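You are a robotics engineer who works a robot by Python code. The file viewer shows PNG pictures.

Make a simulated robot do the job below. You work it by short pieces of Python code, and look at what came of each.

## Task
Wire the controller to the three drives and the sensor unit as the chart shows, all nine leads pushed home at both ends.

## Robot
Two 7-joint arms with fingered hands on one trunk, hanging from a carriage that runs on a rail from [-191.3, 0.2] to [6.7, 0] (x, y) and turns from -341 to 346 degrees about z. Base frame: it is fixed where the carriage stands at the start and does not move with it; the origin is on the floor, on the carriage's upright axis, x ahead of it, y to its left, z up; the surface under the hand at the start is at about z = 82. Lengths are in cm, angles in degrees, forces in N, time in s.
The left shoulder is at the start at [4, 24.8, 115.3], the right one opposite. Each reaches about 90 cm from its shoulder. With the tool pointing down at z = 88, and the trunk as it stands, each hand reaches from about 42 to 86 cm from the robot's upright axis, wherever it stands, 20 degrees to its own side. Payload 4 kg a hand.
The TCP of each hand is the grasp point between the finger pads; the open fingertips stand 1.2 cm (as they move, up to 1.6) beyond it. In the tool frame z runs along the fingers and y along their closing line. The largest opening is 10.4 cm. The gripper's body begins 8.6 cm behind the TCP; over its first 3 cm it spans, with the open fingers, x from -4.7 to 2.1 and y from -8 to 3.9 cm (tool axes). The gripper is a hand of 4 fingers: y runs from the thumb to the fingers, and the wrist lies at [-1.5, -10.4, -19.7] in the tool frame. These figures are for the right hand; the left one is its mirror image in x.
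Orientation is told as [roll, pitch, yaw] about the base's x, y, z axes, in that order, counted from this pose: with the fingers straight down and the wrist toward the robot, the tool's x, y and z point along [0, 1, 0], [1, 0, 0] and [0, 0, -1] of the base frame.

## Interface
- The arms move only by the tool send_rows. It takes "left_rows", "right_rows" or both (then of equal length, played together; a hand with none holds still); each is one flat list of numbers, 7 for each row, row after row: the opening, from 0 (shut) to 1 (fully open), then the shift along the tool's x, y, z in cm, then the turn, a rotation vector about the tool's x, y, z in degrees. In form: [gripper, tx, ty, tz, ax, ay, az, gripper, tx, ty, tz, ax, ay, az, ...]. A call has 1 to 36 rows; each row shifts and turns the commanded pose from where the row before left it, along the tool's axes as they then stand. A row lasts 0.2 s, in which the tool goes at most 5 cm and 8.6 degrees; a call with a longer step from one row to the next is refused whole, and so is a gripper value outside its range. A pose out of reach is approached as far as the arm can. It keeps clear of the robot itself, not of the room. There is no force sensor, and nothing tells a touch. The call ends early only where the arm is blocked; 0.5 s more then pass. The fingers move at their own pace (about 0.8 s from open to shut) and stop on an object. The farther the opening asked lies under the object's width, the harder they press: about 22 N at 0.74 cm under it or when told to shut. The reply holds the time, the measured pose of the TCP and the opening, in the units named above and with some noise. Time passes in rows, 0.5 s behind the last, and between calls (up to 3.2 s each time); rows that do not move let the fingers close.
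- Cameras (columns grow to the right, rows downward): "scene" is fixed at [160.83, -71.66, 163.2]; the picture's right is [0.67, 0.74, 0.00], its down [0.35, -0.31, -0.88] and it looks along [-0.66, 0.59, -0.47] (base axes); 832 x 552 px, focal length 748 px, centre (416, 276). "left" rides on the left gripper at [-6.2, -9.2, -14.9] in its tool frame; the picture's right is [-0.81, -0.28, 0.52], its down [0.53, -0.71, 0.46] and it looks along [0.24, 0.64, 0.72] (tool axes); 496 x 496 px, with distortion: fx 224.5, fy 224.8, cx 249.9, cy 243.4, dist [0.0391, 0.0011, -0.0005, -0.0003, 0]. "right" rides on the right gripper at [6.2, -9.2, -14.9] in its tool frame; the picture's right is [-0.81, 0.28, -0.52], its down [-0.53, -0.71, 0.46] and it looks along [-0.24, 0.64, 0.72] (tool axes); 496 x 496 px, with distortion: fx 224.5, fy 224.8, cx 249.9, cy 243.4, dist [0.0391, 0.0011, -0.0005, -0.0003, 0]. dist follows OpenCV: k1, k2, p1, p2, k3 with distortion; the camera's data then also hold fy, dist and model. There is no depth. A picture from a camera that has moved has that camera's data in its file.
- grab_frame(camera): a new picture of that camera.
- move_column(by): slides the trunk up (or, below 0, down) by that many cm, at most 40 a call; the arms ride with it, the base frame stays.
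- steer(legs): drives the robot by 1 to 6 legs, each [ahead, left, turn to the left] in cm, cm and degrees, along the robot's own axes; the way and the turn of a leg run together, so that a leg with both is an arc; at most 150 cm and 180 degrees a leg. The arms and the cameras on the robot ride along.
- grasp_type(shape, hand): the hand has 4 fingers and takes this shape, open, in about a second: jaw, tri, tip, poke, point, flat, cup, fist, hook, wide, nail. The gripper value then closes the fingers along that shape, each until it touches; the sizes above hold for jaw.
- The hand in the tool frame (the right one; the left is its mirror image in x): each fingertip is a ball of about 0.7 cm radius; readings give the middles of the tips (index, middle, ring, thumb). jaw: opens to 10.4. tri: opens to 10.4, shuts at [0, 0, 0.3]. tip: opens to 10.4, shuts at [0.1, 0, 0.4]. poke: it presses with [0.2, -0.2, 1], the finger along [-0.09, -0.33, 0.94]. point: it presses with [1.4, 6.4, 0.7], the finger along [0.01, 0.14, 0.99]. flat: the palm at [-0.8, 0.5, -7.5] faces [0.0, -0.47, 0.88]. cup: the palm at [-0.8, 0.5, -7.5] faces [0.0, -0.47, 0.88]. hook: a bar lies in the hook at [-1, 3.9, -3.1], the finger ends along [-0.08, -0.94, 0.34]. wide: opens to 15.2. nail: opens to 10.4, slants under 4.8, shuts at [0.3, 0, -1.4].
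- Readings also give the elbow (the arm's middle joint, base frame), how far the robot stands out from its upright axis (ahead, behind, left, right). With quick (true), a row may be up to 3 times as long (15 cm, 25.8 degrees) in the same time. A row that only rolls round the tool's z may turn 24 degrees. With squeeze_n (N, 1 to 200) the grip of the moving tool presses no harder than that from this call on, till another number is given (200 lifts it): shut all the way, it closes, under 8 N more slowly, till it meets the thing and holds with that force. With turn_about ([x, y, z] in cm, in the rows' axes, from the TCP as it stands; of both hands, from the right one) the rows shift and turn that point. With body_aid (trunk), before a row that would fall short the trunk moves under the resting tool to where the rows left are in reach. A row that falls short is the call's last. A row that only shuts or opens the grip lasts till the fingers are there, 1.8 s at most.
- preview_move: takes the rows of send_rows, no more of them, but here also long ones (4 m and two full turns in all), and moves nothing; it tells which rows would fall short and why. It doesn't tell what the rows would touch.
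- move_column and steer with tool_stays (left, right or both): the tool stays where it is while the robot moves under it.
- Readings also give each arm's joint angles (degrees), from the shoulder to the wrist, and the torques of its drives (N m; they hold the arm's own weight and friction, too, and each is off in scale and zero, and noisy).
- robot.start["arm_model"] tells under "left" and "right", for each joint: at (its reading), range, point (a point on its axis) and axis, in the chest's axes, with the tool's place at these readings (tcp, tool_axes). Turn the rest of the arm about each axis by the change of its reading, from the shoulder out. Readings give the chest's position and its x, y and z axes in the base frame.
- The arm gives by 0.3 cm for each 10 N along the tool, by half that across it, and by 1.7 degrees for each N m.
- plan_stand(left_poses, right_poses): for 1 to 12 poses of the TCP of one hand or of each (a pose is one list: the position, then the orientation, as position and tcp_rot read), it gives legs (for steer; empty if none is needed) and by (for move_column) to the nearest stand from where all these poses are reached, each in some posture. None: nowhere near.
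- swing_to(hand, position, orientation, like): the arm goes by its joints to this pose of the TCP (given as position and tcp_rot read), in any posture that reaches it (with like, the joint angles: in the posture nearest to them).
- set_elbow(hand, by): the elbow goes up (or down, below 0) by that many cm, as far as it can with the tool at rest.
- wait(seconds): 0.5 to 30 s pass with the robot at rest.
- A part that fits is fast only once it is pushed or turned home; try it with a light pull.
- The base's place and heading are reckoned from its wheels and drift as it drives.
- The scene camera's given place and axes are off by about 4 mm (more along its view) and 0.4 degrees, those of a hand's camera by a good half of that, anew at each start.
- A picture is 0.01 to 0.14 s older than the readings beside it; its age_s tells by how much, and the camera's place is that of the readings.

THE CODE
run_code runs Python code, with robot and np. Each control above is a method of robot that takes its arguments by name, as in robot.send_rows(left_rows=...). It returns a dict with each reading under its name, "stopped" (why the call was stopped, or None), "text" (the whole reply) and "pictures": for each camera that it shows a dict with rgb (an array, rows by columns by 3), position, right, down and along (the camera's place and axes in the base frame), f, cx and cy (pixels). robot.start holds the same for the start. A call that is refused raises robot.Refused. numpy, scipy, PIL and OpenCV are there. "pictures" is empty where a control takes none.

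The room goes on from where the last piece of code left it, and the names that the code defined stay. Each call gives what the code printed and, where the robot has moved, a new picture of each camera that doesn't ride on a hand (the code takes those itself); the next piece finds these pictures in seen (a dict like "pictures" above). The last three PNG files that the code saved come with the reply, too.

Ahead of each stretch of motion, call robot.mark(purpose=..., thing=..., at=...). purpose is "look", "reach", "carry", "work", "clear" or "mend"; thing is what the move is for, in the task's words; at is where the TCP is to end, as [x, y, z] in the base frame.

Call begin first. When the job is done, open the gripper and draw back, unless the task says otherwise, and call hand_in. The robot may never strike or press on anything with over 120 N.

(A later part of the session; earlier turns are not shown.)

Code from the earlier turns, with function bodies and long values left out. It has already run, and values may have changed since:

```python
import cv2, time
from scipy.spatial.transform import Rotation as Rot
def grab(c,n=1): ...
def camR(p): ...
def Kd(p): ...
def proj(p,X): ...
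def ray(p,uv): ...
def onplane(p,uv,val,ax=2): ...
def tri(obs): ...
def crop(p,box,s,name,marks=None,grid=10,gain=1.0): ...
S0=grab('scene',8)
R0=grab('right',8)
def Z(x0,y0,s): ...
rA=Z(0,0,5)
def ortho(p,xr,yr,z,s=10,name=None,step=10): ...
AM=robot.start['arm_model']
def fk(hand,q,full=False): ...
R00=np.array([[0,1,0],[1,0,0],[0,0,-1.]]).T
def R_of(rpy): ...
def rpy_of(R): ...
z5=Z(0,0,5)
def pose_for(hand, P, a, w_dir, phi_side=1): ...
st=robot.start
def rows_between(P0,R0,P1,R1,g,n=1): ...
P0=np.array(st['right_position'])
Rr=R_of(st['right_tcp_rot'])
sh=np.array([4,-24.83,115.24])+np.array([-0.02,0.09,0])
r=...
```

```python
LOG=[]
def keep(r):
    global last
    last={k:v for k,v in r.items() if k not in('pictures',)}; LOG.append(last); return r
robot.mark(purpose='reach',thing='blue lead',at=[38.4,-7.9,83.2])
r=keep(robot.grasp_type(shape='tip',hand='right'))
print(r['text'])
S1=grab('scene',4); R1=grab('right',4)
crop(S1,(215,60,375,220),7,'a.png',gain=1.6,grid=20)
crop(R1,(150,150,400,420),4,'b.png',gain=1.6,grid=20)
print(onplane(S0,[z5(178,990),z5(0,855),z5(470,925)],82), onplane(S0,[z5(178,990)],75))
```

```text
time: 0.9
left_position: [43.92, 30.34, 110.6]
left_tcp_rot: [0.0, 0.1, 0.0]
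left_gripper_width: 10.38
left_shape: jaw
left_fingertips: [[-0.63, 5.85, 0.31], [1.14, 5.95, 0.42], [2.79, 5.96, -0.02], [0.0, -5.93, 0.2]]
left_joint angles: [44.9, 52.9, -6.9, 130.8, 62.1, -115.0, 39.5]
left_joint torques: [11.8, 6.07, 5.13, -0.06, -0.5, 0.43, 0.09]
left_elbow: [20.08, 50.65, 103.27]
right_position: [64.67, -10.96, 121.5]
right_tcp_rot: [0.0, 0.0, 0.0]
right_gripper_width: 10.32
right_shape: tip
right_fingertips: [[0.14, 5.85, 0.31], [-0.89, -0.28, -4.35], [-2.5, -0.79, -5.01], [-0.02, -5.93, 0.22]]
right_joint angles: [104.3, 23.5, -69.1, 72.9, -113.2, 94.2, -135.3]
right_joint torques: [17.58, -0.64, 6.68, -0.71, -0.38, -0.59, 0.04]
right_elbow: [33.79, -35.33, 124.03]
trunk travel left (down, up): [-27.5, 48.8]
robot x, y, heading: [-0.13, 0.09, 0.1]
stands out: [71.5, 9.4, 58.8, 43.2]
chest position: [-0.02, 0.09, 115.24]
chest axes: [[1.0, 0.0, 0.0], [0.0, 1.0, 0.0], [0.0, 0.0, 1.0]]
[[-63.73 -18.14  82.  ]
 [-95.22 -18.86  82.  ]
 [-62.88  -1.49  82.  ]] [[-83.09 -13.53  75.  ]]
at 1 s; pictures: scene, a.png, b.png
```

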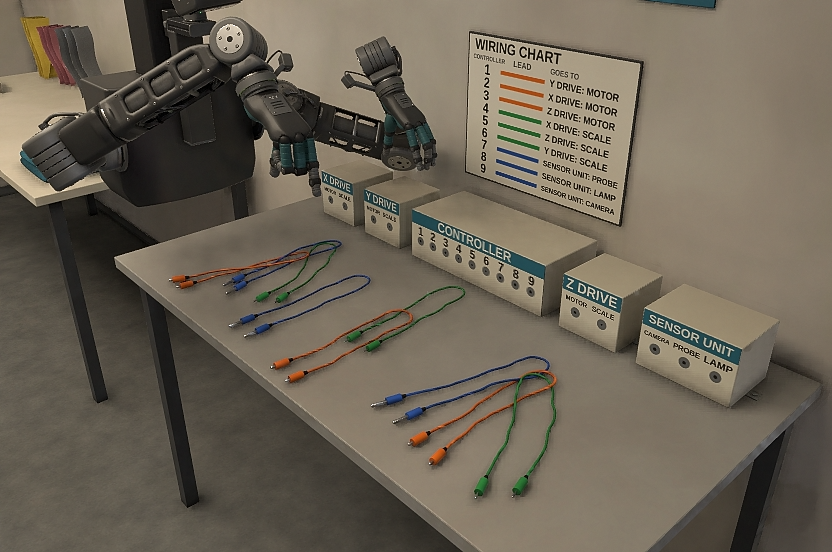

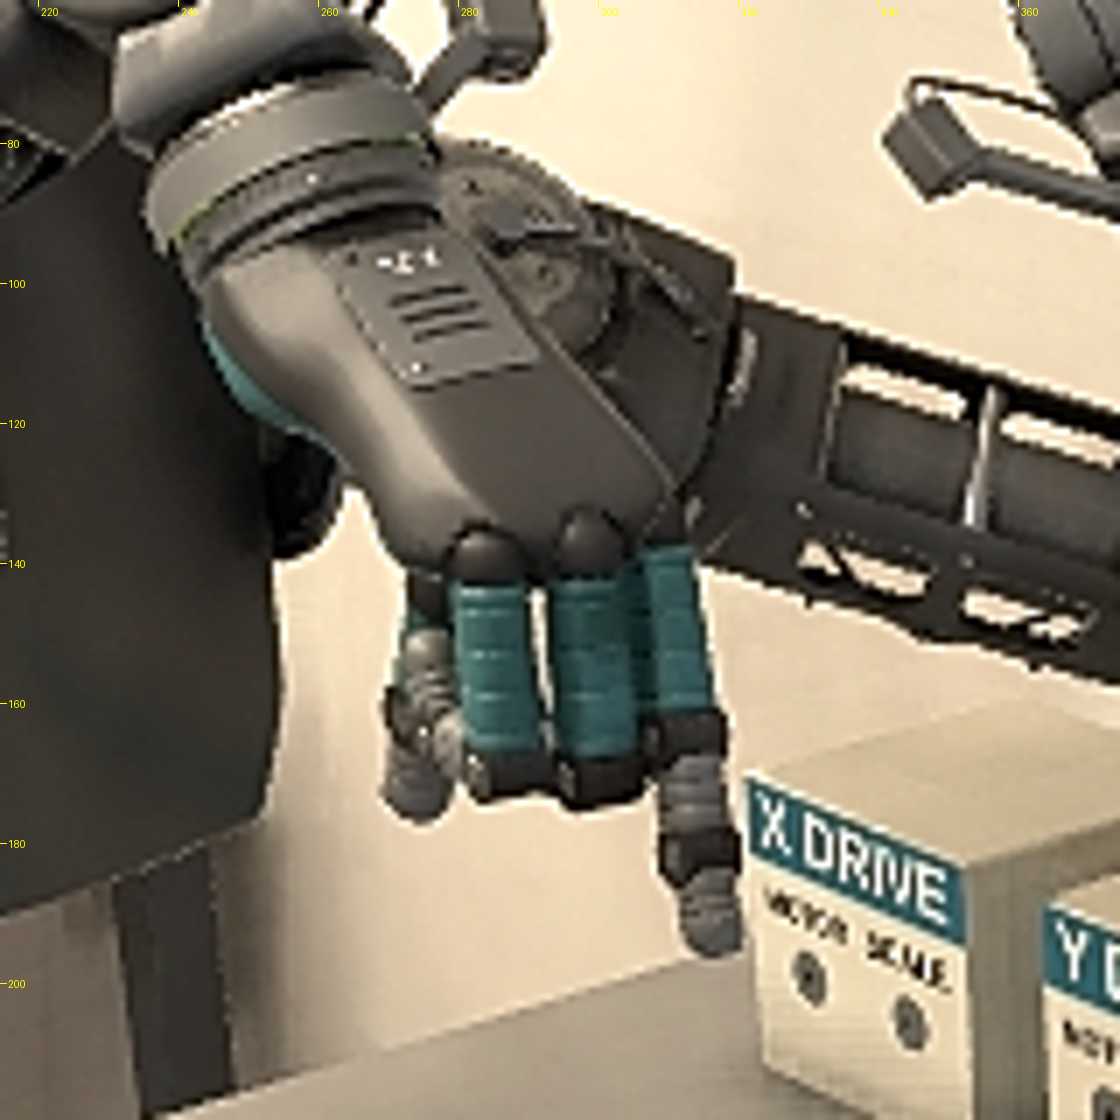

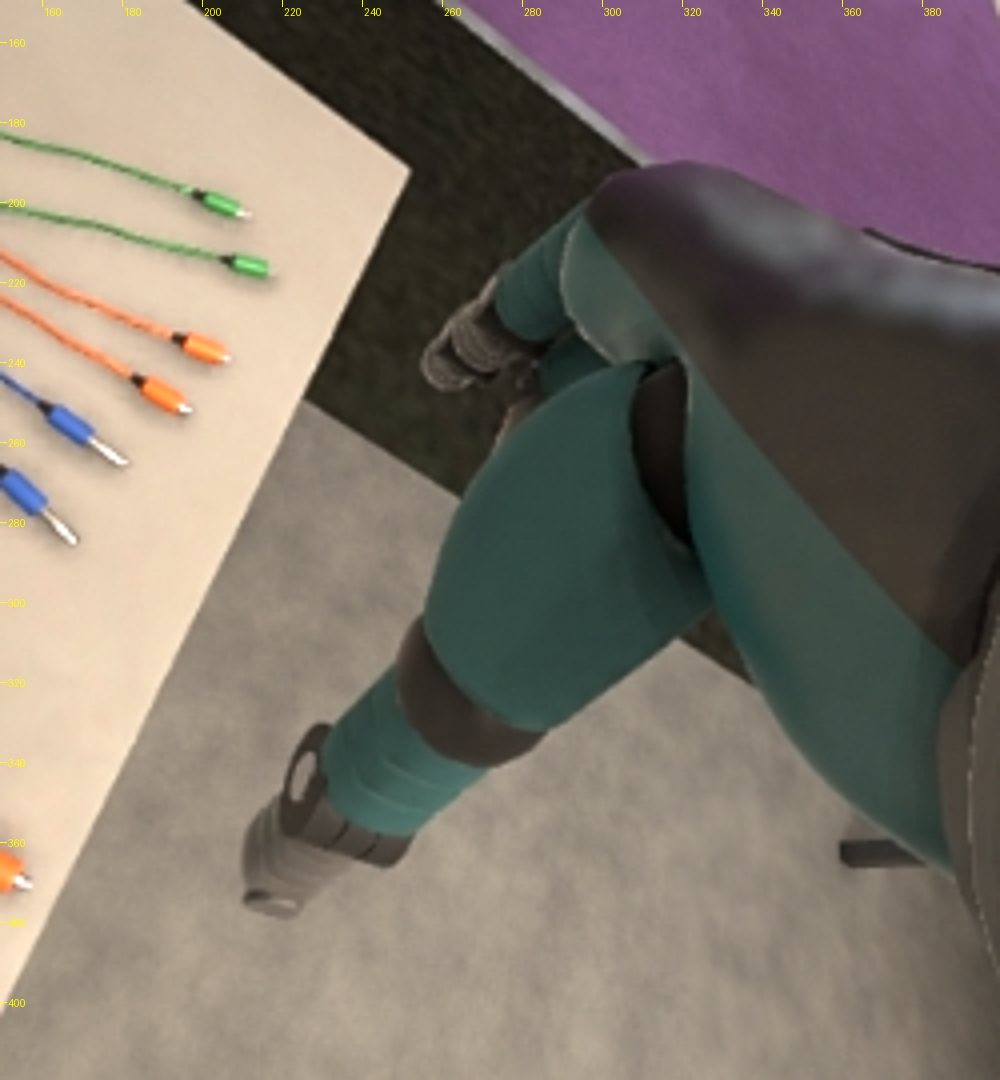

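```python
def tcp(hand='right',r=None):
    r=r or last
    return np.array(r[hand+'_position'],float),R_of(r[hand+'_tcp_rot'])
Pt,Rt=tcp()
z7=Z(215,60,7)
tips=np.array(last['right_fingertips'])
print('tip proj',(proj(S1,Pt+tips@Rt.T)-[215-.5,60-.5])*7)
def in_tool_x(p,uv,xv,Pt,Rt):
    o=Rt.T@(p['position']-Pt); v=Rt.T@ray(p,uv)[0]; return o+v*(xv-o[0])/v[0]
for k,uv,xv in [('ringPIP',(503,768),-2.9),('ringDIP',(432,738),-2.65),('ringMCP',(486,560),-3.3),('midPIP',(597,775),-1.05),('midMCP',(592,545),-1.1),('idxPIP',(688,735),0.6),('idxDIP',(700,855),0.35),('idxtip',(712,928),0.14),('thIP',(420,710),0),('thtip',(418,792),0)]:
    print(k,in_tool_x(S1,z7(*uv),xv,Pt,Rt))
m=proj(S1,Pt+np.array([[6.2,-9.2,-14.9],[-1.5,-10.4,-19.7]])@Rt.T)
Pl,Rl=tcp('left'); m2=proj(S1,Pl+np.array([[-6.2,-9.2,-14.9],[1.5,-10.4,-19.7]])@Rl.T)
crop(S1,(200,10,450,210),6,'a.png',gain=1.6,grid=20,marks=list(m)+list(m2)+list(proj(S1,Pt+tips@Rt.T)))
# wall
print('wall',tri([(S0,(821,383)),(R0,rA(562,432))]), onplane(S0,[(700,342),(765,363)],82.1))
```

```text
tip proj [[715.67 915.33]
 [503.72 654.76]
 [426.6  636.15]
 [416.81 776.77]]
ringPIP [-2.9   2.55 -2.94]
ringDIP [-2.65 -0.7  -2.72]
ringMCP [-3.3   3.22 -7.85]
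midPIP [-1.05  3.38 -2.56]
midMCP [-1.1   3.94 -7.88]
idxPIP [ 0.6   4.56 -3.4 ]
idxDIP [ 0.35  5.08 -0.83]
idxtip [0.14 5.67 0.66]
thIP [ 0.   -5.54 -1.51]
thtip [ 0.   -5.97  0.61]
wall (array([129.3 ,  43.21,  85.88]), [array([-20.08,  22.12]), array([ -5.5 , -19.78])]) [[105.42  54.34  82.1 ]
 [117.5   56.79  82.1 ]]
at 1 s; pictures: a.png
```

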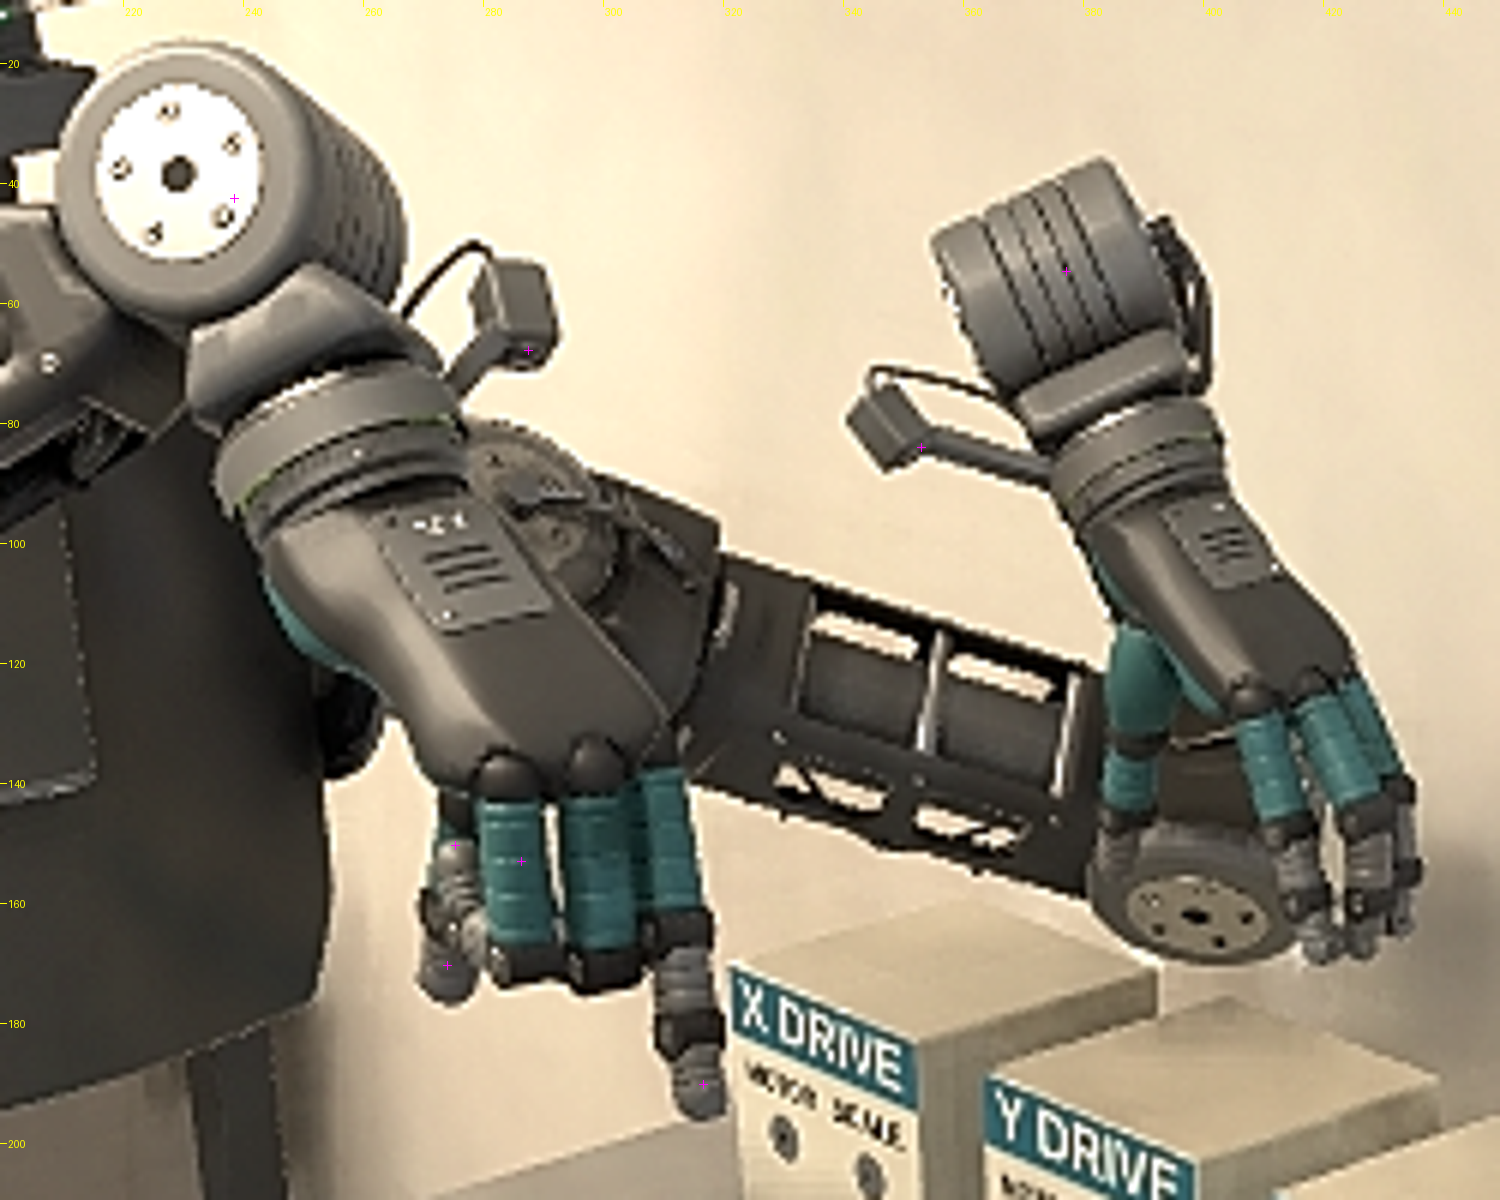

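```python
from scipy.optimize import least_squares
UP=np.array([0,0,1.])
def Rz(a): a=np.radians(a); return np.array([[np.cos(a),-np.sin(a),0],[np.sin(a),np.cos(a),0],[0,0,1]])
def rodr(a,t):
    K=np.array([[0,-a[2],a[1]],[a[2],0,-a[0]],[-a[1],a[0],0]]); return np.eye(3)+np.sin(t)*K+(1-np.cos(t))*K@K
MOD={}
for h in AM:
    m=AM[h]; ax=np.array(m['axis'],float); ax/=np.linalg.norm(ax,axis=1)[:,None]
    A=np.array(m['tool_axes']).T; u,s,vt=np.linalg.svd(A)
    MOD[h]=dict(ax=ax,pt=np.array(m['point'],float),at=np.array(m['at']),rng=np.array(m['range']),tcp=np.array(m['tcp']),A=u@vt)
def FK(h,q,stand):
    m=MOD[h]; R=Rz(stand[1]); t=np.array([stand[0],0,stand[2]],float); pts=np.zeros((7,3)); axs=np.zeros((7,3))
    for i in range(7):
        a=m['ax'][i];p=m['pt'][i]; pts[i]=R@p+t; axs[i]=R@a
        Ri=rodr(a,np.radians(q[i]-m['at'][i])); t=t+R@(p-Ri@p); R=R@Ri
    return R@m['tcp']+t,R@m['A'],pts,axs
def logR(R):
    c=np.clip((np.trace(R)-1)/2,-1,1); t=np.arccos(c); v=np.array([R[2,1]-R[1,2],R[0,2]-R[2,0],R[1,0]-R[0,1]])
    if t>3.0: return Rot.from_matrix(R).as_rotvec()
    return v*(0.5 if t<1e-6 else t/(2*np.sin(t)))
def IK(h,P,R,stand,q0,it=60,null=0.0,lam=0.5):
    m=MOD[h]; q=np.array(q0,float); lo,hi=m['rng'].T; mid=(lo+hi)/2; half=(hi-lo)/2
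    for k in range(it):
        p,A,pts,axs=FK(h,q,stand)
        e=np.r_[P-p,20*logR(R@A.T)]
        if np.linalg.norm(e)<0.003 and (k>3 or null==0): break
        J=np.vstack([np.cross(axs,p-pts).T,20*axs.T])
        en=np.linalg.norm(e); ee=e*min(1,8/en) if en>0 else e
        Ji=J.T@np.linalg.inv(J@J.T+lam**2*np.eye(6))
        dq=Ji@ee
        if null and k<it-15:
            g=-((q-mid)/half)**5; dq+=null*(np.eye(7)-Ji@J)@g
        q=np.clip(q+np.degrees(dq),lo,hi)
    p,A,pts,axs=FK(h,q,stand)
    return q,np.linalg.norm(P-p),np.degrees(np.linalg.norm(logR(R@A.T)))
def grip_R(al,th=30,psi=0,hand='right'):
    a=np.array([np.cos(np.radians(al)),np.sin(np.radians(al)),0]); t=np.radians(th)
    z=np.sin(t)*a-np.cos(t)*UP; x=np.cos(t)*a+np.sin(t)*UP
    if hand=='left': x=-x
    R=np.array([x,np.cross(z,x),z]).T
    return rodr(a,np.radians(-psi if hand=='right' else psi))@R
TAB=82.15; FACE=38.27; WALL=57.5
BOX=[(0.7,14.3,52.5),(18.9,32.7,52.5),(37.2,77.8,55),(82.4,96.2,52.5),(100.9,119.8,52.5)]
def sd_box(p,lo,hi):
    d=np.maximum(np.array(lo)-p,p-np.array(hi)); return np.linalg.norm(np.maximum(d,0),axis=-1)+np.minimum(d.max(-1),0)
def sd_env(p):
    d=[sd_box(p,[-10,-16.6,78],[127.3,58.3,TAB]),WALL-p[:,1]]+[sd_box(p,[a,FACE,TAB],[b,c,94.6]) for a,b,c in BOX]+[sd_box(p,[-200,-19,78],[-62,58.3,83])]
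    return np.min(d,0)
HS=np.array([[-2.9,2.55,-3.2,.9],[-2.65,-.7,-3.0,.85],[-1.05,3.4,-2.9,.9],[-3.3,3,-8,1.4],[1.1,3,-8,1.4],[0.5,3.2,-3.3,.9],[0,-3,-2.5,.9],[0.3,-3.5,-6.5,1.7],[-1.2,-1,-9.5,3.3],[-1.5,-5.6,-13.3,4.2],[6.4,-9.8,-15.6,2.2],[3.5,-7.5,-14.5,1.0]])
def spheres(h,q,stand):
    p,A,pts,axs=FK(h,q,stand); hs=HS.copy()
    if h=='left': hs[:,0]*=-1
    S=[np.r_[pts[1]+(pts[3]-pts[1])*t,r] for t,r in [(0,7),(.25,6.3),(.5,6),(.75,6),(1,7.3)]]
    S+=[np.r_[pts[3]+(pts[5]-pts[3])*t,r] for t,r in [(.2,5.5),(.4,5),(.6,4.8),(.8,4.6),(1,5.6)]]
    return np.vstack([S,np.c_[p+hs[:,:3]@A.T,hs[:,3]]])
def clear(h,q,stand):
    S=spheres(h,q,stand); d=sd_env(S[:,:3])-S[:,3]
    loc=(S[3:,:3]-[stand[0],0,stand[2]])@Rz(stand[1]); dt=sd_box(loc,[-9.4,-17.6,-15.5],[9.4,17.6,45])-S[3:,3]
    return d[:10].min(),d[10:].min(),dt.min()
def margin(h,q):
    lo,hi=MOD[h]['rng'].T; return np.minimum(q-lo,hi-q)
def sols(h,P,R,stand,n=40,seed=0):
    rng=np.random.default_rng(seed); lo,hi=MOD[h]['rng'].T; out=[]
    for i in range(n):
        q,ep,er=IK(h,P,R,stand,lo+(hi-lo)*(0.15+0.7*rng.random(7)),it=70,null=0.15)
        if ep<0.05 and er<0.2: out.append(q)
    return out
def track(h,poses,stand,q0,null=0.1):
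    Q=[];q=q0
    for P,R in poses:
        q,ep,er=IK(h,P,R,stand,q,it=25 if null else 20,null=null)
        Q.append(q)
        if ep>0.1 or er>0.5: return np.array(Q),False
    return np.array(Q),True
def simple_path(pk,al,sx,th=30,psi=0,n=18):
    out=[]
    for t in np.linspace(0,1,n):
        P=np.array([pk[0]+(sx-pk[0])*t,pk[1]+(35-pk[1])*t,83+4*t+10*np.sin(np.pi*t)])
        out.append((P,grip_R(al+(90-al)*t,th,psi*t)))
    return out
t0=time.time()
for stand in [(6.7,90,120),(6.7,60,120),(0,30,120),(-20,0,120)]:
    for pk,al,sx in [((38.4,-8),-89,70.4),((62,-12),-94,40.3)]:
        path=simple_path(pk,al,sx)
        res=[]
        for q in sols('right',*path[0],stand,12):
            Q,ok=track('right',path,stand,q)
            if ok: res.append((min(margin('right',x).min() for x in Q),np.abs(np.diff(Q,axis=0)).sum(0).max(),np.min([clear('right',x,stand) for x in Q],0),Q[0],Q[-1]))
        print(stand,pk,sx,len(res))
        for x in sorted(res,key=lambda x:-x[0])[:2]: print('   m%.0f trav%.0f'%x[:2],x[2],np.round(x[3]),np.round(x[4]))
print(time.time()-t0)
```

```text
(6.7, 90, 120) (38.4, -8) 70.4 0
(6.7, 90, 120) (62, -12) 40.3 0
(6.7, 60, 120) (38.4, -8) 70.4 1
   m0 trav147 [11.27  1.27 13.89] [ 49.  92. -95. 138. -79.  76. 105.] [  89.   63. -115.  102. -149.   57.  -42.]
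(6.7, 60, 120) (62, -12) 40.3 0
(0, 30, 120) (38.4, -8) 70.4 1
   m5 trav164 [11.27  1.27 14.68] [  84.   49. -117.  108.  -66.   91.   93.] [  86.    9. -116.   49. -120.   35.  -71.]
(0, 30, 120) (62, -12) 40.3 1
   m5 trav74 [11.27  1.27 13.25] [  83.   36. -118.   52.  -63.  107.   56.] [ 100.    1. -126.   99. -137.   65.  -18.]
(-20, 0, 120) (38.4, -8) 70.4 0
(-20, 0, 120) (62, -12) 40.3 0
3.868337631225586
at 1 s; pictures: none, as the robot has not moved
```

```python
Z0={}
for h in MOD:
    p,A,pts,axs=FK(h,np.zeros(7),(0,0,0)); print(h,np.round(axs,2).tolist())
    Z0[h]=dict(p=p,A=A,S=pts[1],E=pts[3],W=pts[5],ax=np.round(axs))
def rv(axis,ang): return Rot.from_rotvec(np.outer(ang,axis)).as_matrix()
def wrap(a): return (a+180)%360-180
PHI=np.radians(np.arange(-180,180,5.))
def AIK(h,P,R,stand,phi=PHI):
    z=Z0[h]; Rb=Rz(stand[1]); Pl=Rb.T@(np.array(P)-[stand[0],0,stand[2]]); Rl=Rb.T@R@z['A'].T
    W=Pl-Rl@(z['p']-z['W']); d=W-z['S']; D=np.linalg.norm(d)
    u=z['E']-z['S']; f=z['W']-z['E']; lu,lf=np.linalg.norm(u),np.linalg.norm(f)
    c=(D*D-lu*lu-lf*lf)/(2*lu*lf)
    if abs(c)>1: return np.zeros((0,7))
    q4=np.arccos(c)+np.arccos(u@f/lu/lf); R4=rodr(z['ax'][3],q4); d0=u+R4@f
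    Ra=Rot.align_vectors([d/D],[d0/np.linalg.norm(d0)])[0].as_matrix()
    Rs=rv(d/D,phi)@Ra; out=[]
    e=Rot.from_matrix(Rs).as_euler('YXZ',degrees=True)
    Rw=np.transpose(Rs@R4,(0,2,1))@Rl
    k6=int(np.argmax(abs(z['ax'][5]))); w=Rot.from_matrix(Rw).as_euler('ZXZ' if k6==0 else 'ZYZ',degrees=True)
    sg=np.array([z['ax'][0][1],z['ax'][1][0],z['ax'][2][2]]); sw=np.array([z['ax'][4][2],z['ax'][5][k6],z['ax'][6][2]])
    for ee in (e,np.c_[e[:,0]+180,180-e[:,1],e[:,2]+180]):
        for ww in (w,np.c_[w[:,0]+180,-w[:,1],w[:,2]+180]):
            out.append(np.c_[wrap(ee*sg),np.full(len(phi),np.degrees(q4)),wrap(ww*sw)])
    Q=np.vstack(out); lo,hi=MOD[h]['rng'].T
    return Q[((Q>=lo)&(Q<=hi)).all(1)]
import warnings; warnings.filterwarnings('ignore')
Q=AIK('right',*tcp(),(0,0,115.24)); print(len(Q),Q[np.argmin(abs(Q-last['right_joint angles']).sum(1))], FK('right',Q[0],(0,0,115.24))[0])
def marg(h,Q):
    lo,hi=MOD[h]['rng'].T; return np.minimum(Q-lo,hi-Q).min(1)
def DP(h,poses,stand,q0=None,maxstep=25,want=25,ph=PHI):
    Qs=[AIK(h,P,R,stand,ph) for P,R in poses]
    if min(len(q) for q in Qs)==0: return None
    def nc(Q):
        lo,hi=MOD[h]['rng'].T; m=np.minimum(Q-lo,hi-Q); m[:,3]=hi[3]-Q[:,3]+10
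        return (np.maximum(0,want-m)**2).sum(1)*0.3
    C=nc(Qs[0]); 
    if q0 is not None: C=C+((Qs[0]-q0)**2).sum(1)
    bk=[]
    for a,b in zip(Qs[:-1],Qs[1:]):
        D=a[:,None]-b[None]; T=(D**2).sum(2)*0.2+1e5*(abs(D).max(2)>maxstep)+C[:,None]
        bk.append(T.argmin(0)); C=T.min(0)+nc(b)
    i=C.argmin(); c=C[i]; idx=[i]
    for b in bk[::-1]: i=b[i]; idx.append(i)
    return c,np.array([Q[i] for Q,i in zip(Qs,idx[::-1])])
t0=time.time()
for pk,al,sx,psi in [((38.4,-8),-89,70.4,0),((62,-12),-94,40.3,0),((79,-3),-104,66,0),((16,-11),-106,44.6,0),((12,-11),-116,3.8,0)]:
    path=simple_path(pk,al,sx,psi=psi,n=24); res=[]
    for x0 in [6.7,-8,-25,-45]:
        for hd in [-30,0,30,60,90]:
            for zc in [115,130,142]:
                r=DP('right',path,(x0,hd,zc))
                if r and r[0]<1e5: res.append((r[0],(x0,hd,zc),marg('right',r[1]).min(),np.round(r[1][0]),np.round(r[1][-1])))
    print(pk,sx)
    for x in sorted(res,key=lambda x:x[0])[:5]: print('  %.0f'%x[0],x[1],'%.0f'%x[2],x[3],x[4])
print(time.time()-t0)
```

```text
left [[0.0, -1.0, 0.0], [1.0, 0.0, -0.0], [0.0, 0.0, 1.0], [0.0, -1.0, 0.0], [0.0, 0.0, 1.0], [0.0, -1.0, 0.0], [0.0, -0.0, 1.0]]
right [[0.0, -1.0, 0.0], [-1.0, 0.0, -0.0], [0.0, -0.0, -1.0], [-0.0, -1.0, 0.0], [-0.0, -0.0, -1.0], [-0.0, -1.0, 0.0], [-0.0, -0.0, -1.0]]
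56 [ 103.85   23.62  -68.41   73.39 -113.67   94.63 -135.25] [ 64.66 -10.96 121.53]
(38.4, -8) 70.4
  433 (-25, 90, 115) 21 [140.  57. 105.  92.   3.  67.   6.] [103.  54. 126.  47. -83. -31. -23.]
  574 (-8, 90, 130) 17 [ -12.  104.  -81.  109.  147.  -39. -136.] [ -44.  108.  -30.   84.   -5.  -24. -154.]
  765 (6.7, 30, 130) 16 [  75.   40. -124.  105.  -71.   76.   95.] [  79.    6. -123.   53. -138.   35.  -48.]
  815 (6.7, 90, 130) 5 [-32.  98. -61. 128. 117. -21. -99.] [ -49.  121.  -27.  110.    3.  -46. -149.]
  886 (-8, 90, 115) 11 [  62.   12.  116.  128. -104.  -92.  132.] [ 21.  18.  68.  98.  -0. -78.  27.]
(62, -12) 40.3
  858 (6.7, 30, 130) 14 [  77.   36. -124.   59.  -61.   93.   60.] [  82.   -5. -126.   92. -150.   73.  -15.]
  1034 (6.7, 60, 142) 6 [  52.   64. -120.   62.  -53.   71.   53.] [  71.   16. -136.   94. -158.   78.    9.]
  1172 (6.7, 30, 115) 10 [ 100.   45. -131.   80.  -55.  100.   68.] [ 103.   -1. -118.  106. -132.   76.  -17.]
  1435 (6.7, 60, 130) 12 [  69.   84. -119.   87.  -66.   81.   65.] [  86.   23. -132.  114. -150.   86.    5.]
  1508 (-8, 90, 130) 1 [-40.  85. -55.  47. -19.  80.  20.] [ -64.  135.   -8.  127. -163.   67.   38.]
(79, -3) 66
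  668 (6.7, 90, 115) 8 [  4. 105. -90.  57. -17.  93.  32.] [  20.  121.  -62.  132. -154.   51.  -14.]
  843 (6.7, 90, 130) 14 [ -14.   71.  -45.   20.  135. -101. -146.] [ -51.  122.  -23.  116.    6.  -53. -151.]
  3552 (6.7, 60, 115) 0 [  89.   65. -126.   43.  -52.  110.   55.] [ 104.   62. -126.  112. -144.   63.  -38.]
(16, -11) 44.6
  491 (-45, 90, 115) 25 [139.  62.  97.  90.  16.  73.   5.] [107.  41. 119.  70. -63. -35. -40.]
  754 (-25, 90, 130) 10 [  29.  105. -125.  112.  154.  -36. -137.] [ -45.  116.  -31.  101.   -0.  -38. -151.]
  758 (-8, 30, 115) 8 [  92.   62. -124.  136.  -65.   73.  118.] [ 103.   11. -124.   90. -131.   54.  -36.]
  790 (-8, 30, 130) 16 [  71.   51. -124.  117.  -76.   64.  110.] [  84.    6. -126.   75. -147.   50.  -29.]
  934 (-45, 90, 130) 5 [  38.   39.  134.   71.  -94. -101.  167.] [ 26.  33.  77.  51.   3. -46.  13.]
(12, -11) 3.8
  894 (-45, 30, 130) 14 [  72.   35. -120.   45.  -49.   94.   67.] [  83.    5. -126.   80. -149.   55.  -26.]
  982 (-8, 90, 142) 13 [  12.   67. -119.  108.   66.   14.  -30.] [  65.    7. -134.   97.   44.  -98. -144.]
  994 (-25, 60, 142) 9 [  44.   73. -118.   93.  -50.   45.   77.] [  71.    8. -138.   93. -153.   82.   12.]
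  1089 (-25, 60, 115) 5 [  94.  123. -124.  134.  -72.   91.  105.] [ 114.   15. -130.  128. -123.   86.    9.]
  1098 (-45, 60, 142) 0 [  48.   62. -120.   49.  -32.   74.   53.] [  75.   30. -138.   88. -164.   61.    3.]
5.8546142578125
at 1 s; pictures: none, as the robot has not moved
```

```python
ql0=np.array(last['left_joint angles']); rng=np.random.default_rng(1)
def parkcost(q):
    S=spheres('left',q,(0,0,0)); rad=(np.linalg.norm(S[:,:2],axis=1)+S[:,3]).max()
    zlo=(S[:,2]-S[:,3]).min(); ylo=(S[2:,1]-S[2:,3]).min()
    dt=(sd_box(S[3:,:3],[-9.4,-17.6,-15.5],[9.4,17.6,45])-S[3:,3]).min()
    ds=(np.linalg.norm(S[10:,None,:3]-S[None,:5,:3],axis=2)-S[10:,None,3]-S[None,:5,3]).min()
    pen=max(0,rad-52)**2+max(0,-18-zlo)**2+max(0,16-ylo)**2+max(0,5-dt)**2+max(0,4-ds)**2+(np.maximum(0,10-margin('left',q))**2).sum()
    return pen*50+((q-ql0)**2).sum()*0.02,rad,zlo,ylo,dt,ds
from scipy.optimize import minimize
best=[]
for i in range(6):
    r=minimize(lambda q:parkcost(q)[0],ql0+rng.normal(0,25,7),method='Powell',options=dict(maxfev=2500))
    best.append((r.fun,r.x))
for f,q in sorted(best,key=lambda x:x[0])[:4]:
    p,A,pts,_=FK('left',q,(0,0,115.24)); print(np.round(q),np.round(parkcost(q),1),p,pts[3],pts[5],rpy_of(A))
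def search(path,xs,hs,zs,top=6,hand='right',q0=None):
    res=[]
    for x0 in xs:
        for hd in hs:
            for zc in zs:
                r=DP(hand,path,(x0,hd,zc),q0)
                if r and r[0]<1e5: res.append((r[0],(x0,hd,zc),marg(hand,r[1]).min(),r[1]))
    res=sorted(res,key=lambda x:x[0])
    for x in res[:top]: print('  %.0f'%x[0],x[1],'%.0f'%x[2],np.round(x[3][0]),np.round(x[3][len(x[3])//2]),np.round(x[3][-1]),np.min([clear(hand,q,x[1]) for q in x[3][::3]],0))
    return res
res=search(simple_path((43.8,-7.7),-88,66.1,n=24),[6.7,0,-10],[0,10,20,30,45,60],[115,122,130,138],14)
```

```text
[  65.    5.   11.  128.   55. -105.   40.] [ 63.6  52.1 -18.   16.   14.2  22.5] [ 42.36  14.9  136.72] [ 34.56  28.48 104.5 ] [ 28.62  32.38 139.07] [-47.51 -41.05  -7.45]
[  65.    6.    6.  129.   43. -105.   36.] [ 66.3  52.1 -18.   16.   14.2  22.8] [ 45.45  15.15 136.02] [ 34.56  28.51 104.52] [ 28.77  29.67 139.31] [-40.44 -42.51  -2.01]
[  66.    4.   25.  131.   62. -105.   39.] [ 78.3  52.1 -18.   20.6  14.2  21.5] [ 38.87  20.9  138.99] [ 34.56  28.47 104.51] [ 25.6   38.8  137.05] [-59.92 -47.71  -0.33]
[  76.    1.    8.  134.   36. -105.   28.] [ 97.1  51.6 -12.   16.    8.5  22. ] [ 38.59  15.23 144.58] [ 36.24  25.54 110.51] [ 21.09  28.95 142.2 ] [-37.02 -62.43  -2.1 ]
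  679 (-10, 60, 138) 11 [  63.   66. -124.   75.  -60.   73.   61.] [  85.   53. -126.   91. -115.   92.   23.] [  70.   42. -122.   51. -152.   23.  -32.] [11.59  1.27 20.65]
  712 (6.7, 30, 138) 16 [  65.   34. -120.   82.  -73.   78.   82.] [  83.    5. -125.   82. -106.   98.   29.] [  70.   -0. -127.   46. -147.   33.  -37.] [11.59  1.27 13.27]
  716 (6.7, 30, 130) 16 [  77.   40. -123.   97.  -69.   81.   87.] [  97.    5. -127.   91.  -95.   98.   30.] [  80.    8. -123.   64. -144.   42.  -40.] [11.59  1.27 14.45]
  721 (0, 45, 138) 12 [  66.   51. -122.   84.  -68.   74.   76.] [  82.   29. -122.   90. -111.   99.   29.] [  73.   21. -127.   55. -152.   32.  -29.] [11.59  1.27 17.05]
  772 (0, 30, 130) 14 [  77.   38. -122.   85.  -66.   86.   78.] [  94.    9. -125.   83. -101.   98.   20.] [  78.    4. -123.   46. -133.   31.  -55.] [11.59  1.27 14.79]
  788 (6.7, 30, 122) 15 [  89.   44. -126.  107.  -63.   84.   91.] [ 110.    5. -128.   97.  -85.   98.   28.] [  91.   11. -122.   74. -137.   46.  -43.] [11.59  1.27 13.51]
  839 (0, 45, 130) 14 [  74.   61. -121.   98.  -71.   81.   82.] [  97.   30. -128.   99. -101.  100.   30.] [  83.   29. -124.   71. -147.   39.  -36.] [11.59  1.27 18.34]
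  841 (-10, 45, 130) 14 [  75.   56. -120.   78.  -66.   88.   68.] [  94.   34. -126.   84. -108.   97.   14.] [  77.   24. -119.   43. -126.   25.  -64.] [11.59  1.27 18.23]
  862 (6.7, 45, 138) 6 [  64.   52. -122.   94.  -73.   69.   86.] [  84.   24. -126.   96. -106.   99.   40.] [  75.   23. -127.   69. -158.   43.  -22.] [11.59  1.27 16.94]
  902 (6.7, 30, 115) 15 [  94.   49. -121.  114.  -60.   91.   95.] [ 122.    4. -129.  100.  -76.   97.   23.] [ 102.   12. -126.   80. -127.   46.  -45.] [11.59  1.27 11.65]
  917 (6.7, 45, 130) 12 [  72.   61. -120.  108.  -74.   76.   92.] [  98.   24. -130.  105.  -95.   99.   40.] [  83.   30. -124.   82. -152.   49.  -29.] [11.59  1.27 17.41]
  930 (6.7, 20, 122) 15 [  87.   31. -123.   98.  -62.   88.   87.] [ 108.   -6. -125.   87.  -87.   98.   21.] [  87.   -3. -120.   60. -131.   41.  -54.] [11.59  1.27 12.11]
  951 (0, 30, 122) 13 [  89.   43. -125.   96.  -62.   89.   82.] [ 107.    9. -128.   89.  -91.   99.   18.] [  89.   10. -123.   60. -128.   37.  -56.] [11.59  1.27 14.56]
  956 (-10, 60, 130) 11 [  80.   78. -130.   90.  -66.   80.   68.] [  93.   60. -124.  100. -114.  102.   20.] [  80.   52. -121.   67. -146.   31.  -43.] [11.59  1.27 22.1 ]
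at 1 s; pictures: none, as the robot has not moved
```

```python
def stand_now(r=None):
    r=r or last; c=r['chest position']; a=np.array(r['chest axes'])
    return (c[0],r['robot x, y, heading'][2],c[2])
def show(r=None,h='right'):
    r=r or last
    print('t',r['time'],'stop',r['stopped'],'P',r[h+'_position'],'rpy',r[h+'_tcp_rot'],'w',r[h+'_gripper_width'],'\n q',r[h+'_joint angles'],'elbow',r[h+'_elbow'],'base',r['robot x, y, heading'],'chest',r['chest position'],'\n tips',r[h+'_fingertips'][0],r[h+'_fingertips'][3],'tq',r[h+'_joint torques'])
VIEWS={}
def snap(name,cam='right',n=4):
    p=grab(cam,n); p['state']=dict(last); p['cam']=cam; VIEWS[name]=p; return p
R0['state']={k:v for k,v in robot.start.items() if k!='pictures'}; R0['cam']='right'; VIEWS['R0']=R0
qp=np.array([66,4,25,131,62,-105,39.])
print(np.min([clear('left',ql0+(qp-ql0)*t,(0,0,130.2)) for t in np.linspace(0,1,11)],0), clear('left',ql0,(0,0,130.2)))
robot.mark(purpose='reach',thing='blue lead',at=[43.8,-7.7,83.2])
r=keep(robot.move_column(by=15)); show()
snap('Ra')
p,A,_,_=FK('left',qp,stand_now())
r=keep(robot.swing_to(hand='left',position=[float(v) for v in p],orientation=[float(v) for v in rpy_of(A)],like=[float(v) for v in qp])); show(h='left'); print(last['stands out'])
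```

```text
[-0.29 19.89 14.16] (np.float64(-0.2865323673491842), np.float64(21.35255491483849), np.float64(21.316993079910624))
t 3.4 stop None P [64.8, -10.86, 136.46] rpy [0.0, 0.0, 0.0] w 10.38 
 q [104.5, 23.5, -69.3, 72.8, -113.0, 94.1, -135.3] elbow [33.38, -35.01, 139.27] base [-0.13, 0.09, 0.1] chest [-0.02, 0.07, 130.12] 
 tips [0.07, 5.8, 0.19] [0.01, -5.98, 0.25] tq [17.93, -0.33, 6.94, -1.42, -0.25, -0.44, 0.05]
t 5.0 stop stopped (left hand): the arm was blocked; the commanded pose is now the measured one P [47.48, 30.62, 128.81] rpy [-7.6, -11.7, 5.9] w 10.38 
 q [45.5, 63.1, -8.7, 130.5, 62.7, -97.1, 48.3] elbow [17.14, 53.54, 121.64] base [-0.14, 0.09, 0.1] chest [-0.03, 0.03, 130.11] 
 tips [-0.63, 5.85, 0.31] [0.0, -5.93, 0.2] tq [11.48, 6.37, 6.69, -0.29, -0.52, 0.57, 0.07]
[71.6, 9.4, 61.8, 43.2]
at 5 s; pictures: scene
```

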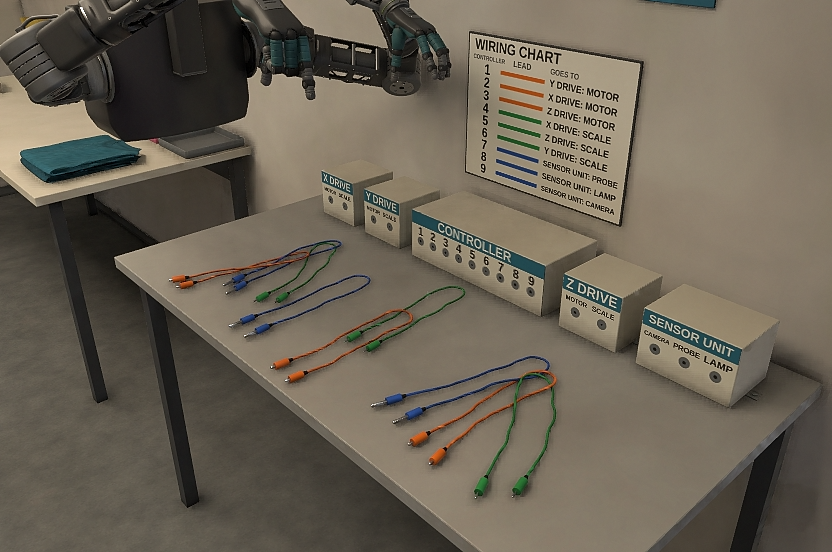

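```python
print(last['text'])
print(p,rpy_of(A))
ql=np.array(last['left_joint angles']); stn=stand_now()
Pl,Rl=tcp('left')
Q=AIK('left',Pl,Rl,stn)
for q in Q:
    if q[5]<0:
        pts=FK('left',q,stn)[2]; print(np.round(q),pts[3],np.round(clear('left',q,stn),1))
S2=grab('scene',3); crop(S2,(280,0,480,140),6,'a.png',gain=1.3,grid=20)
```

```text
time: 5.0
left_position: [47.48, 30.62, 128.81]
left_tcp_rot: [-7.6, -11.7, 5.9]
left_gripper_width: 10.38
left_shape: jaw
left_fingertips: [[-0.63, 5.85, 0.31], [1.14, 5.95, 0.42], [2.79, 5.96, -0.02], [0.0, -5.93, 0.2]]
left_joint angles: [45.5, 63.1, -8.7, 130.5, 62.7, -97.1, 48.3]
left_joint torques: [11.48, 6.37, 6.69, -0.29, -0.52, 0.57, 0.07]
left_elbow: [17.14, 53.54, 121.64]
right_position: [64.71, -10.99, 136.63]
right_tcp_rot: [0.0, 0.0, 0.0]
right_gripper_width: 10.38
right_shape: tip
right_fingertips: [[0.07, 5.8, 0.19], [-0.99, -0.29, -4.74], [-2.43, -0.69, -5.4], [0.01, -5.98, 0.25]]
right_joint angles: [104.5, 23.4, -69.3, 72.8, -113.0, 94.1, -135.3]
right_joint torques: [17.09, -0.78, 6.24, -1.04, -0.48, -0.61, 0.14]
right_elbow: [33.71, -35.22, 139.11]
trunk travel left (down, up): [-42.3, 34.0]
robot x, y, heading: [-0.14, 0.09, 0.1]
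stands out: [71.6, 9.4, 61.8, 43.2]
chest position: [-0.03, 0.03, 130.11]
chest axes: [[1.0, 0.0003, -0.0001], [-0.0003, 1.0, -0.0004], [0.0001, 0.0004, 1.0]]
stopped (left hand): the arm was blocked; the commanded pose is now the measured one
[ 38.72  21.19 154.09] [-60.5  -48.11   0.32]
[  43.   43.    0.  130.   50. -112.   38.] [ 22.27  47.18 115.04] [ 3.  20.3 19.4]
[  43.   48.   -2.  130.   53. -109.   41.] [ 21.03  48.96 116.4 ] [ 1.2 20.3 20.4]
[  44.   53.   -4.  130.   56. -105.   43.] [ 19.75  50.58 117.9 ] [-0.4 20.3 21.3]
[  44.   57.   -6.  130.   59. -102.   46.] [ 18.45  52.04 119.55] [-1.8 20.3 22.2]
[ 45.  62.  -9. 130.  62. -98.  48.] [ 17.13  53.31 121.33] [-3.1 20.3 22.7]
[ 47.  67. -12. 130.  65. -94.  50.] [ 15.81  54.4  123.23] [-4.2 20.3 22.7]
[ 51.  71. -17. 130.  67. -90.  52.] [ 14.48  55.28 125.22] [-5.1 20.3 22.7]
[ 56.  76. -24. 130.  69. -86.  53.] [ 13.17  55.97 127.31] [-5.8 20.3 22.7]
[ 68.  80. -37. 130.  72. -82.  55.] [ 11.88  56.44 129.46] [-6.2 20.3 22.7]
[ 91.  83. -62. 130.  74. -77.  56.] [ 10.63  56.7  131.68] [-6.5 20.3 22.7]
[ 130.   83. -102.  130.   76.  -73.   57.] [  9.41  56.74 133.93] [-6.5 20.3 22.7]
[ 161.   81. -135.  130.   78.  -69.   58.] [  8.24  56.57 136.19] [-6.4 20.3 22.7]
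[-50.  97.  78. 130.  76. -73.  57.] [  9.41  56.74 133.91] [-6.5 20.3 22.7]
[-19.  99.  45. 130.  78. -69.  58.] [  8.25  56.57 136.18] [-6.4 20.3 22.7]
[ -4. 103.  29. 130.  80. -65.  59.] [  7.15  56.18 138.45] [-6.  20.3 22.7]
[  4. 107.  20. 130.  82. -60.  60.] [  6.12  55.58 140.71] [-5.4 20.3 22.6]
[  8. 111.  14. 130.  84. -56.  61.] [  5.16  54.77 142.94] [-4.6 20.3 22.3]
[ 10. 116.  10. 130.  87. -52.  61.] [  4.29  53.77 145.12] [-3.6 20.3 22. ]
[ 12. 121.   7. 130.  89. -47.  61.] [  3.51  52.57 147.24] [-2.4 20.3 21.4]
[ 12. 125.   4. 130.  91. -43.  61.] [  2.82  51.18 149.27] [-1.  20.3 20.8]
[ 13. 130.   2. 130.  94. -39.  61.] [  2.24  49.62 151.21] [ 0.6 20.3 19.8]
[ 13. 135.   0. 130.  97. -34.  60.] [  1.76  47.9  153.04] [ 2.3 20.3 18.5]
[ 13. 139.  -1. 130. 100. -30.  59.] [  1.39  46.03 154.74] [ 4.2 20.3 17.1]
[ 13. 144.  -3. 130. 104. -26.  57.] [  1.13  44.03 156.3 ] [ 6.2 20.3 15.6]
at 5 s; pictures: a.png
```

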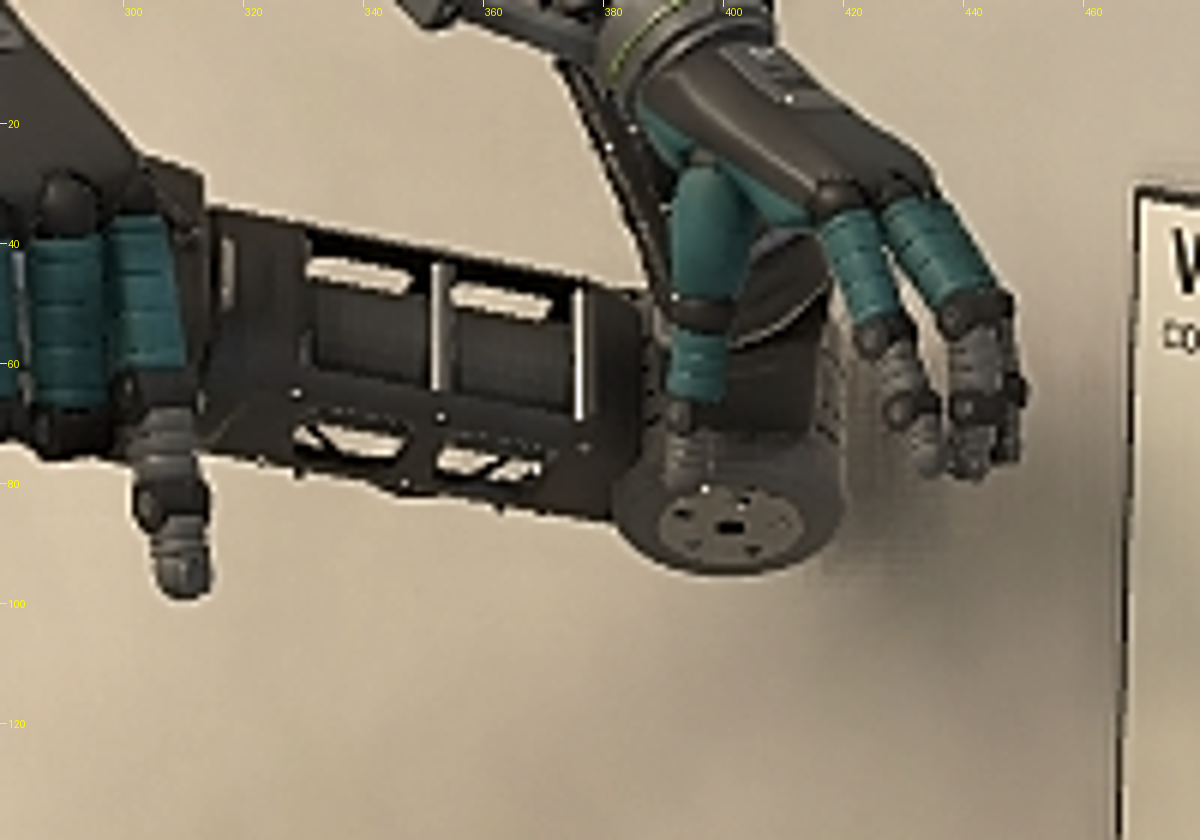

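```python
WALL=61.0
robot.mark(purpose='mend',thing='left elbow off the wall',at=last['left_position'])
r=keep(robot.set_elbow(hand='left',by=-6)); show(h='left'); print(last['stands out'],last['chest axes'])
```

```text
t 6.1 stop None P [47.45, 30.77, 128.95] rpy [-7.8, -12.0, 6.1] w 10.38 
 q [42.6, 47.7, -0.6, 130.9, 52.9, -109.1, 40.5] elbow [21.23, 48.81, 116.45] base [-0.13, 0.09, 0.1] chest [0.02, -0.01, 130.28] 
 tips [-0.63, 5.85, 0.31] [0.0, -5.93, 0.2] tq [12.82, 6.23, 4.45, 0.16, -0.46, 0.61, 0.14]
[71.6, 9.4, 57.1, 43.2] [[1.0, 0.0001, -0.0001], [-0.0001, 1.0, 0.0003], [0.0001, -0.0003, 1.0]]
at 6 s; pictures: scene
```

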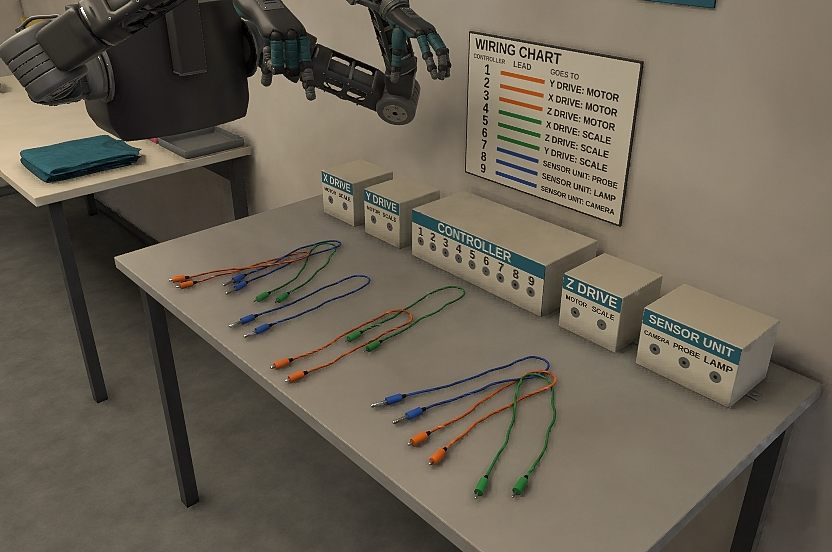

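```python
from scipy.interpolate import CubicSpline, PchipInterpolator
def Rslerp(R0,R1,t): return R0@Rot.from_rotvec(logR(R0.T@R1)*t).as_matrix()
def timed(fn,vmax=4.5,wmax=8.0,N=None,ease=(True,True),M=300):
    s=np.linspace(0,1,M); ps=[fn(t) for t in s]
    d=np.array([max(np.linalg.norm(b[0]-a[0])/vmax,np.degrees(np.linalg.norm(logR(a[1].T@b[1])))/wmax,1e-6) for a,b in zip(ps[:-1],ps[1:])])
    c=np.r_[0,np.cumsum(d)]; L=c[-1]
    n=N or max(1,int(np.ceil(L+0.5*ease[0]+0.8*ease[1]-1e-6)))
    w=np.ones(n)
    if n>=3:
        if ease[0]: w[0]=0.5
        if ease[1]: w[-1]=0.4; w[-2]=min(w[-2],0.8)
    u=np.cumsum(w)/w.sum()*L
    return [fn(np.interp(x,c,s)) for x in u]
def to_rows(P,R,poses,g):
    g=np.broadcast_to(g,len(poses)); rows=[]
    for (Pi,Ri),gi in zip(poses,g):
        rows+=[gi]+list(R.T@(Pi-P))+list(np.degrees(logR(R.T@Ri))); P,R=Pi,Ri
    return [round(float(v),4) for v in rows]
def spl(keys,ts=None):
    keys=np.array(keys,float); ts=np.linspace(0,1,len(keys)) if ts is None else ts
    return PchipInterpolator(ts,keys,axis=0)
stn=stand_now(); Pl,Rl=tcp('left'); wl=np.array([1.5,-10.4,-19.7])
qp=np.array([66,12,-14,126,62,-95,39.]); pL,AL,ptsL,_=FK('left',qp,stn); print(pL,ptsL[3],ptsL[5],rpy_of(AL),parkcost(qp))
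W0=Pl+Rl@wl; W1=ptsL[5]; print(W0)
Ws=spl([W0,W0+[-0.5,-11,2.5],W1+[0,-2,0]],[0,0.3,1])
def fl(t):
    R=Rslerp(Rl,AL,t); return Ws(t)-R@wl,R
LP=timed(fl); print(len(LP))
for P_,R_ in LP:
    Q=AIK('left',P_,R_,stn); E=np.array([FK('left',q,stn)[2][3] for q in Q]); print(P_,len(Q),E[:,1].max().round(1),np.linalg.norm(E[:,:2],axis=1).min().round(1))
print(robot.preview_move(left_rows=to_rows(Pl,Rl,LP,1.0))['text'])
Pr,Rr=tcp('right')
Pg=Rz(-30)@(np.array([45,-7.7,0])-[6.7,0,0])+[0,0,97]
ks=spl([list(Pr)+[90,0],[52,-20,114,0,18],list(Pg)+[-118,30]])
def fr(t):
    k=ks(t); return k[:3],grip_R(k[3],k[4])
RP=timed(fr); print(len(RP))
print(robot.preview_move(right_rows=to_rows(Pr,Rr,RP,0.33))['text'])
c,Q=DP('right',RP,stn,np.array(last['right_joint angles'])); print(c); print(np.round(Q[::3]))
```

```text
[ 40.98   1.59 145.03] [ 34.32  30.91 120.03] [ 31.43  19.97 153.46] [-24.12 -34.46 -35.46] (np.float64(11612.865026583553), np.float64(53.46817274935487), np.float64(-17.549506035037655), np.float64(0.8651039874823437), np.float64(14.960958667269086), np.float64(23.867760753804877))
[ 32.9   33.4  145.68]
10
[ 47.49  28.59 129.43] 50 56.5 44.1
[ 47.51  24.23 130.42] 50 55.7 44.1
[ 47.45  19.9  131.51] 54 54.7 44.0
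[ 47.26  15.65 132.87] 58 53.5 43.9
[ 46.75  11.72 134.92] 62 52.5 43.6
[ 45.87   8.01 137.24] 64 51.6 43.4
[ 44.66   4.72 139.65] 70 50.9 41.5
[ 43.14   2.02 142.1 ] 74 50.3 38.2
[ 41.72   0.31 144.05] 74 50.0 36.6
[ 40.95  -0.38 145.02] 75 49.9 36.8
every row is in reach
left fingertips at the last pose, as now bent (base frame): [[44.4, -3.9, 148.2], [45.7, -3.0, 147.6], [46.9, -1.7, 147.4], [36.9, 2.2, 141.5]]
28
every row is in reach
right fingertips at the last pose, as now bent (base frame): [[24.2, -23.2, 96.9], [31.2, -23.2, 100.6], [32.3, -21.8, 100.5], [34.7, -28.7, 96.8]]
1217.8366858166935
[[ 106.   26.  -74.   77. -111.   93. -129.]
 [ 113.   35.  -92.   93. -107.   90.  -95.]
 [ 122.   36. -111.  104. -103.   89.  -62.]
 [ 126.   32. -122.  110.  -98.   92.  -32.]
 [ 124.   28. -126.  111.  -91.   98.   -5.]
 [ 121.   24. -131.  110.  -80.   98.   20.]
 [ 116.   24. -132.  108.  -70.   98.   41.]
 [ 106.   31. -127.  107.  -66.  100.   63.]
 [ 101.   39. -127.  109.  -60.   94.   80.]
 [  98.   46. -127.  111.  -58.   88.   91.]]
at 6 s; pictures: scene
```

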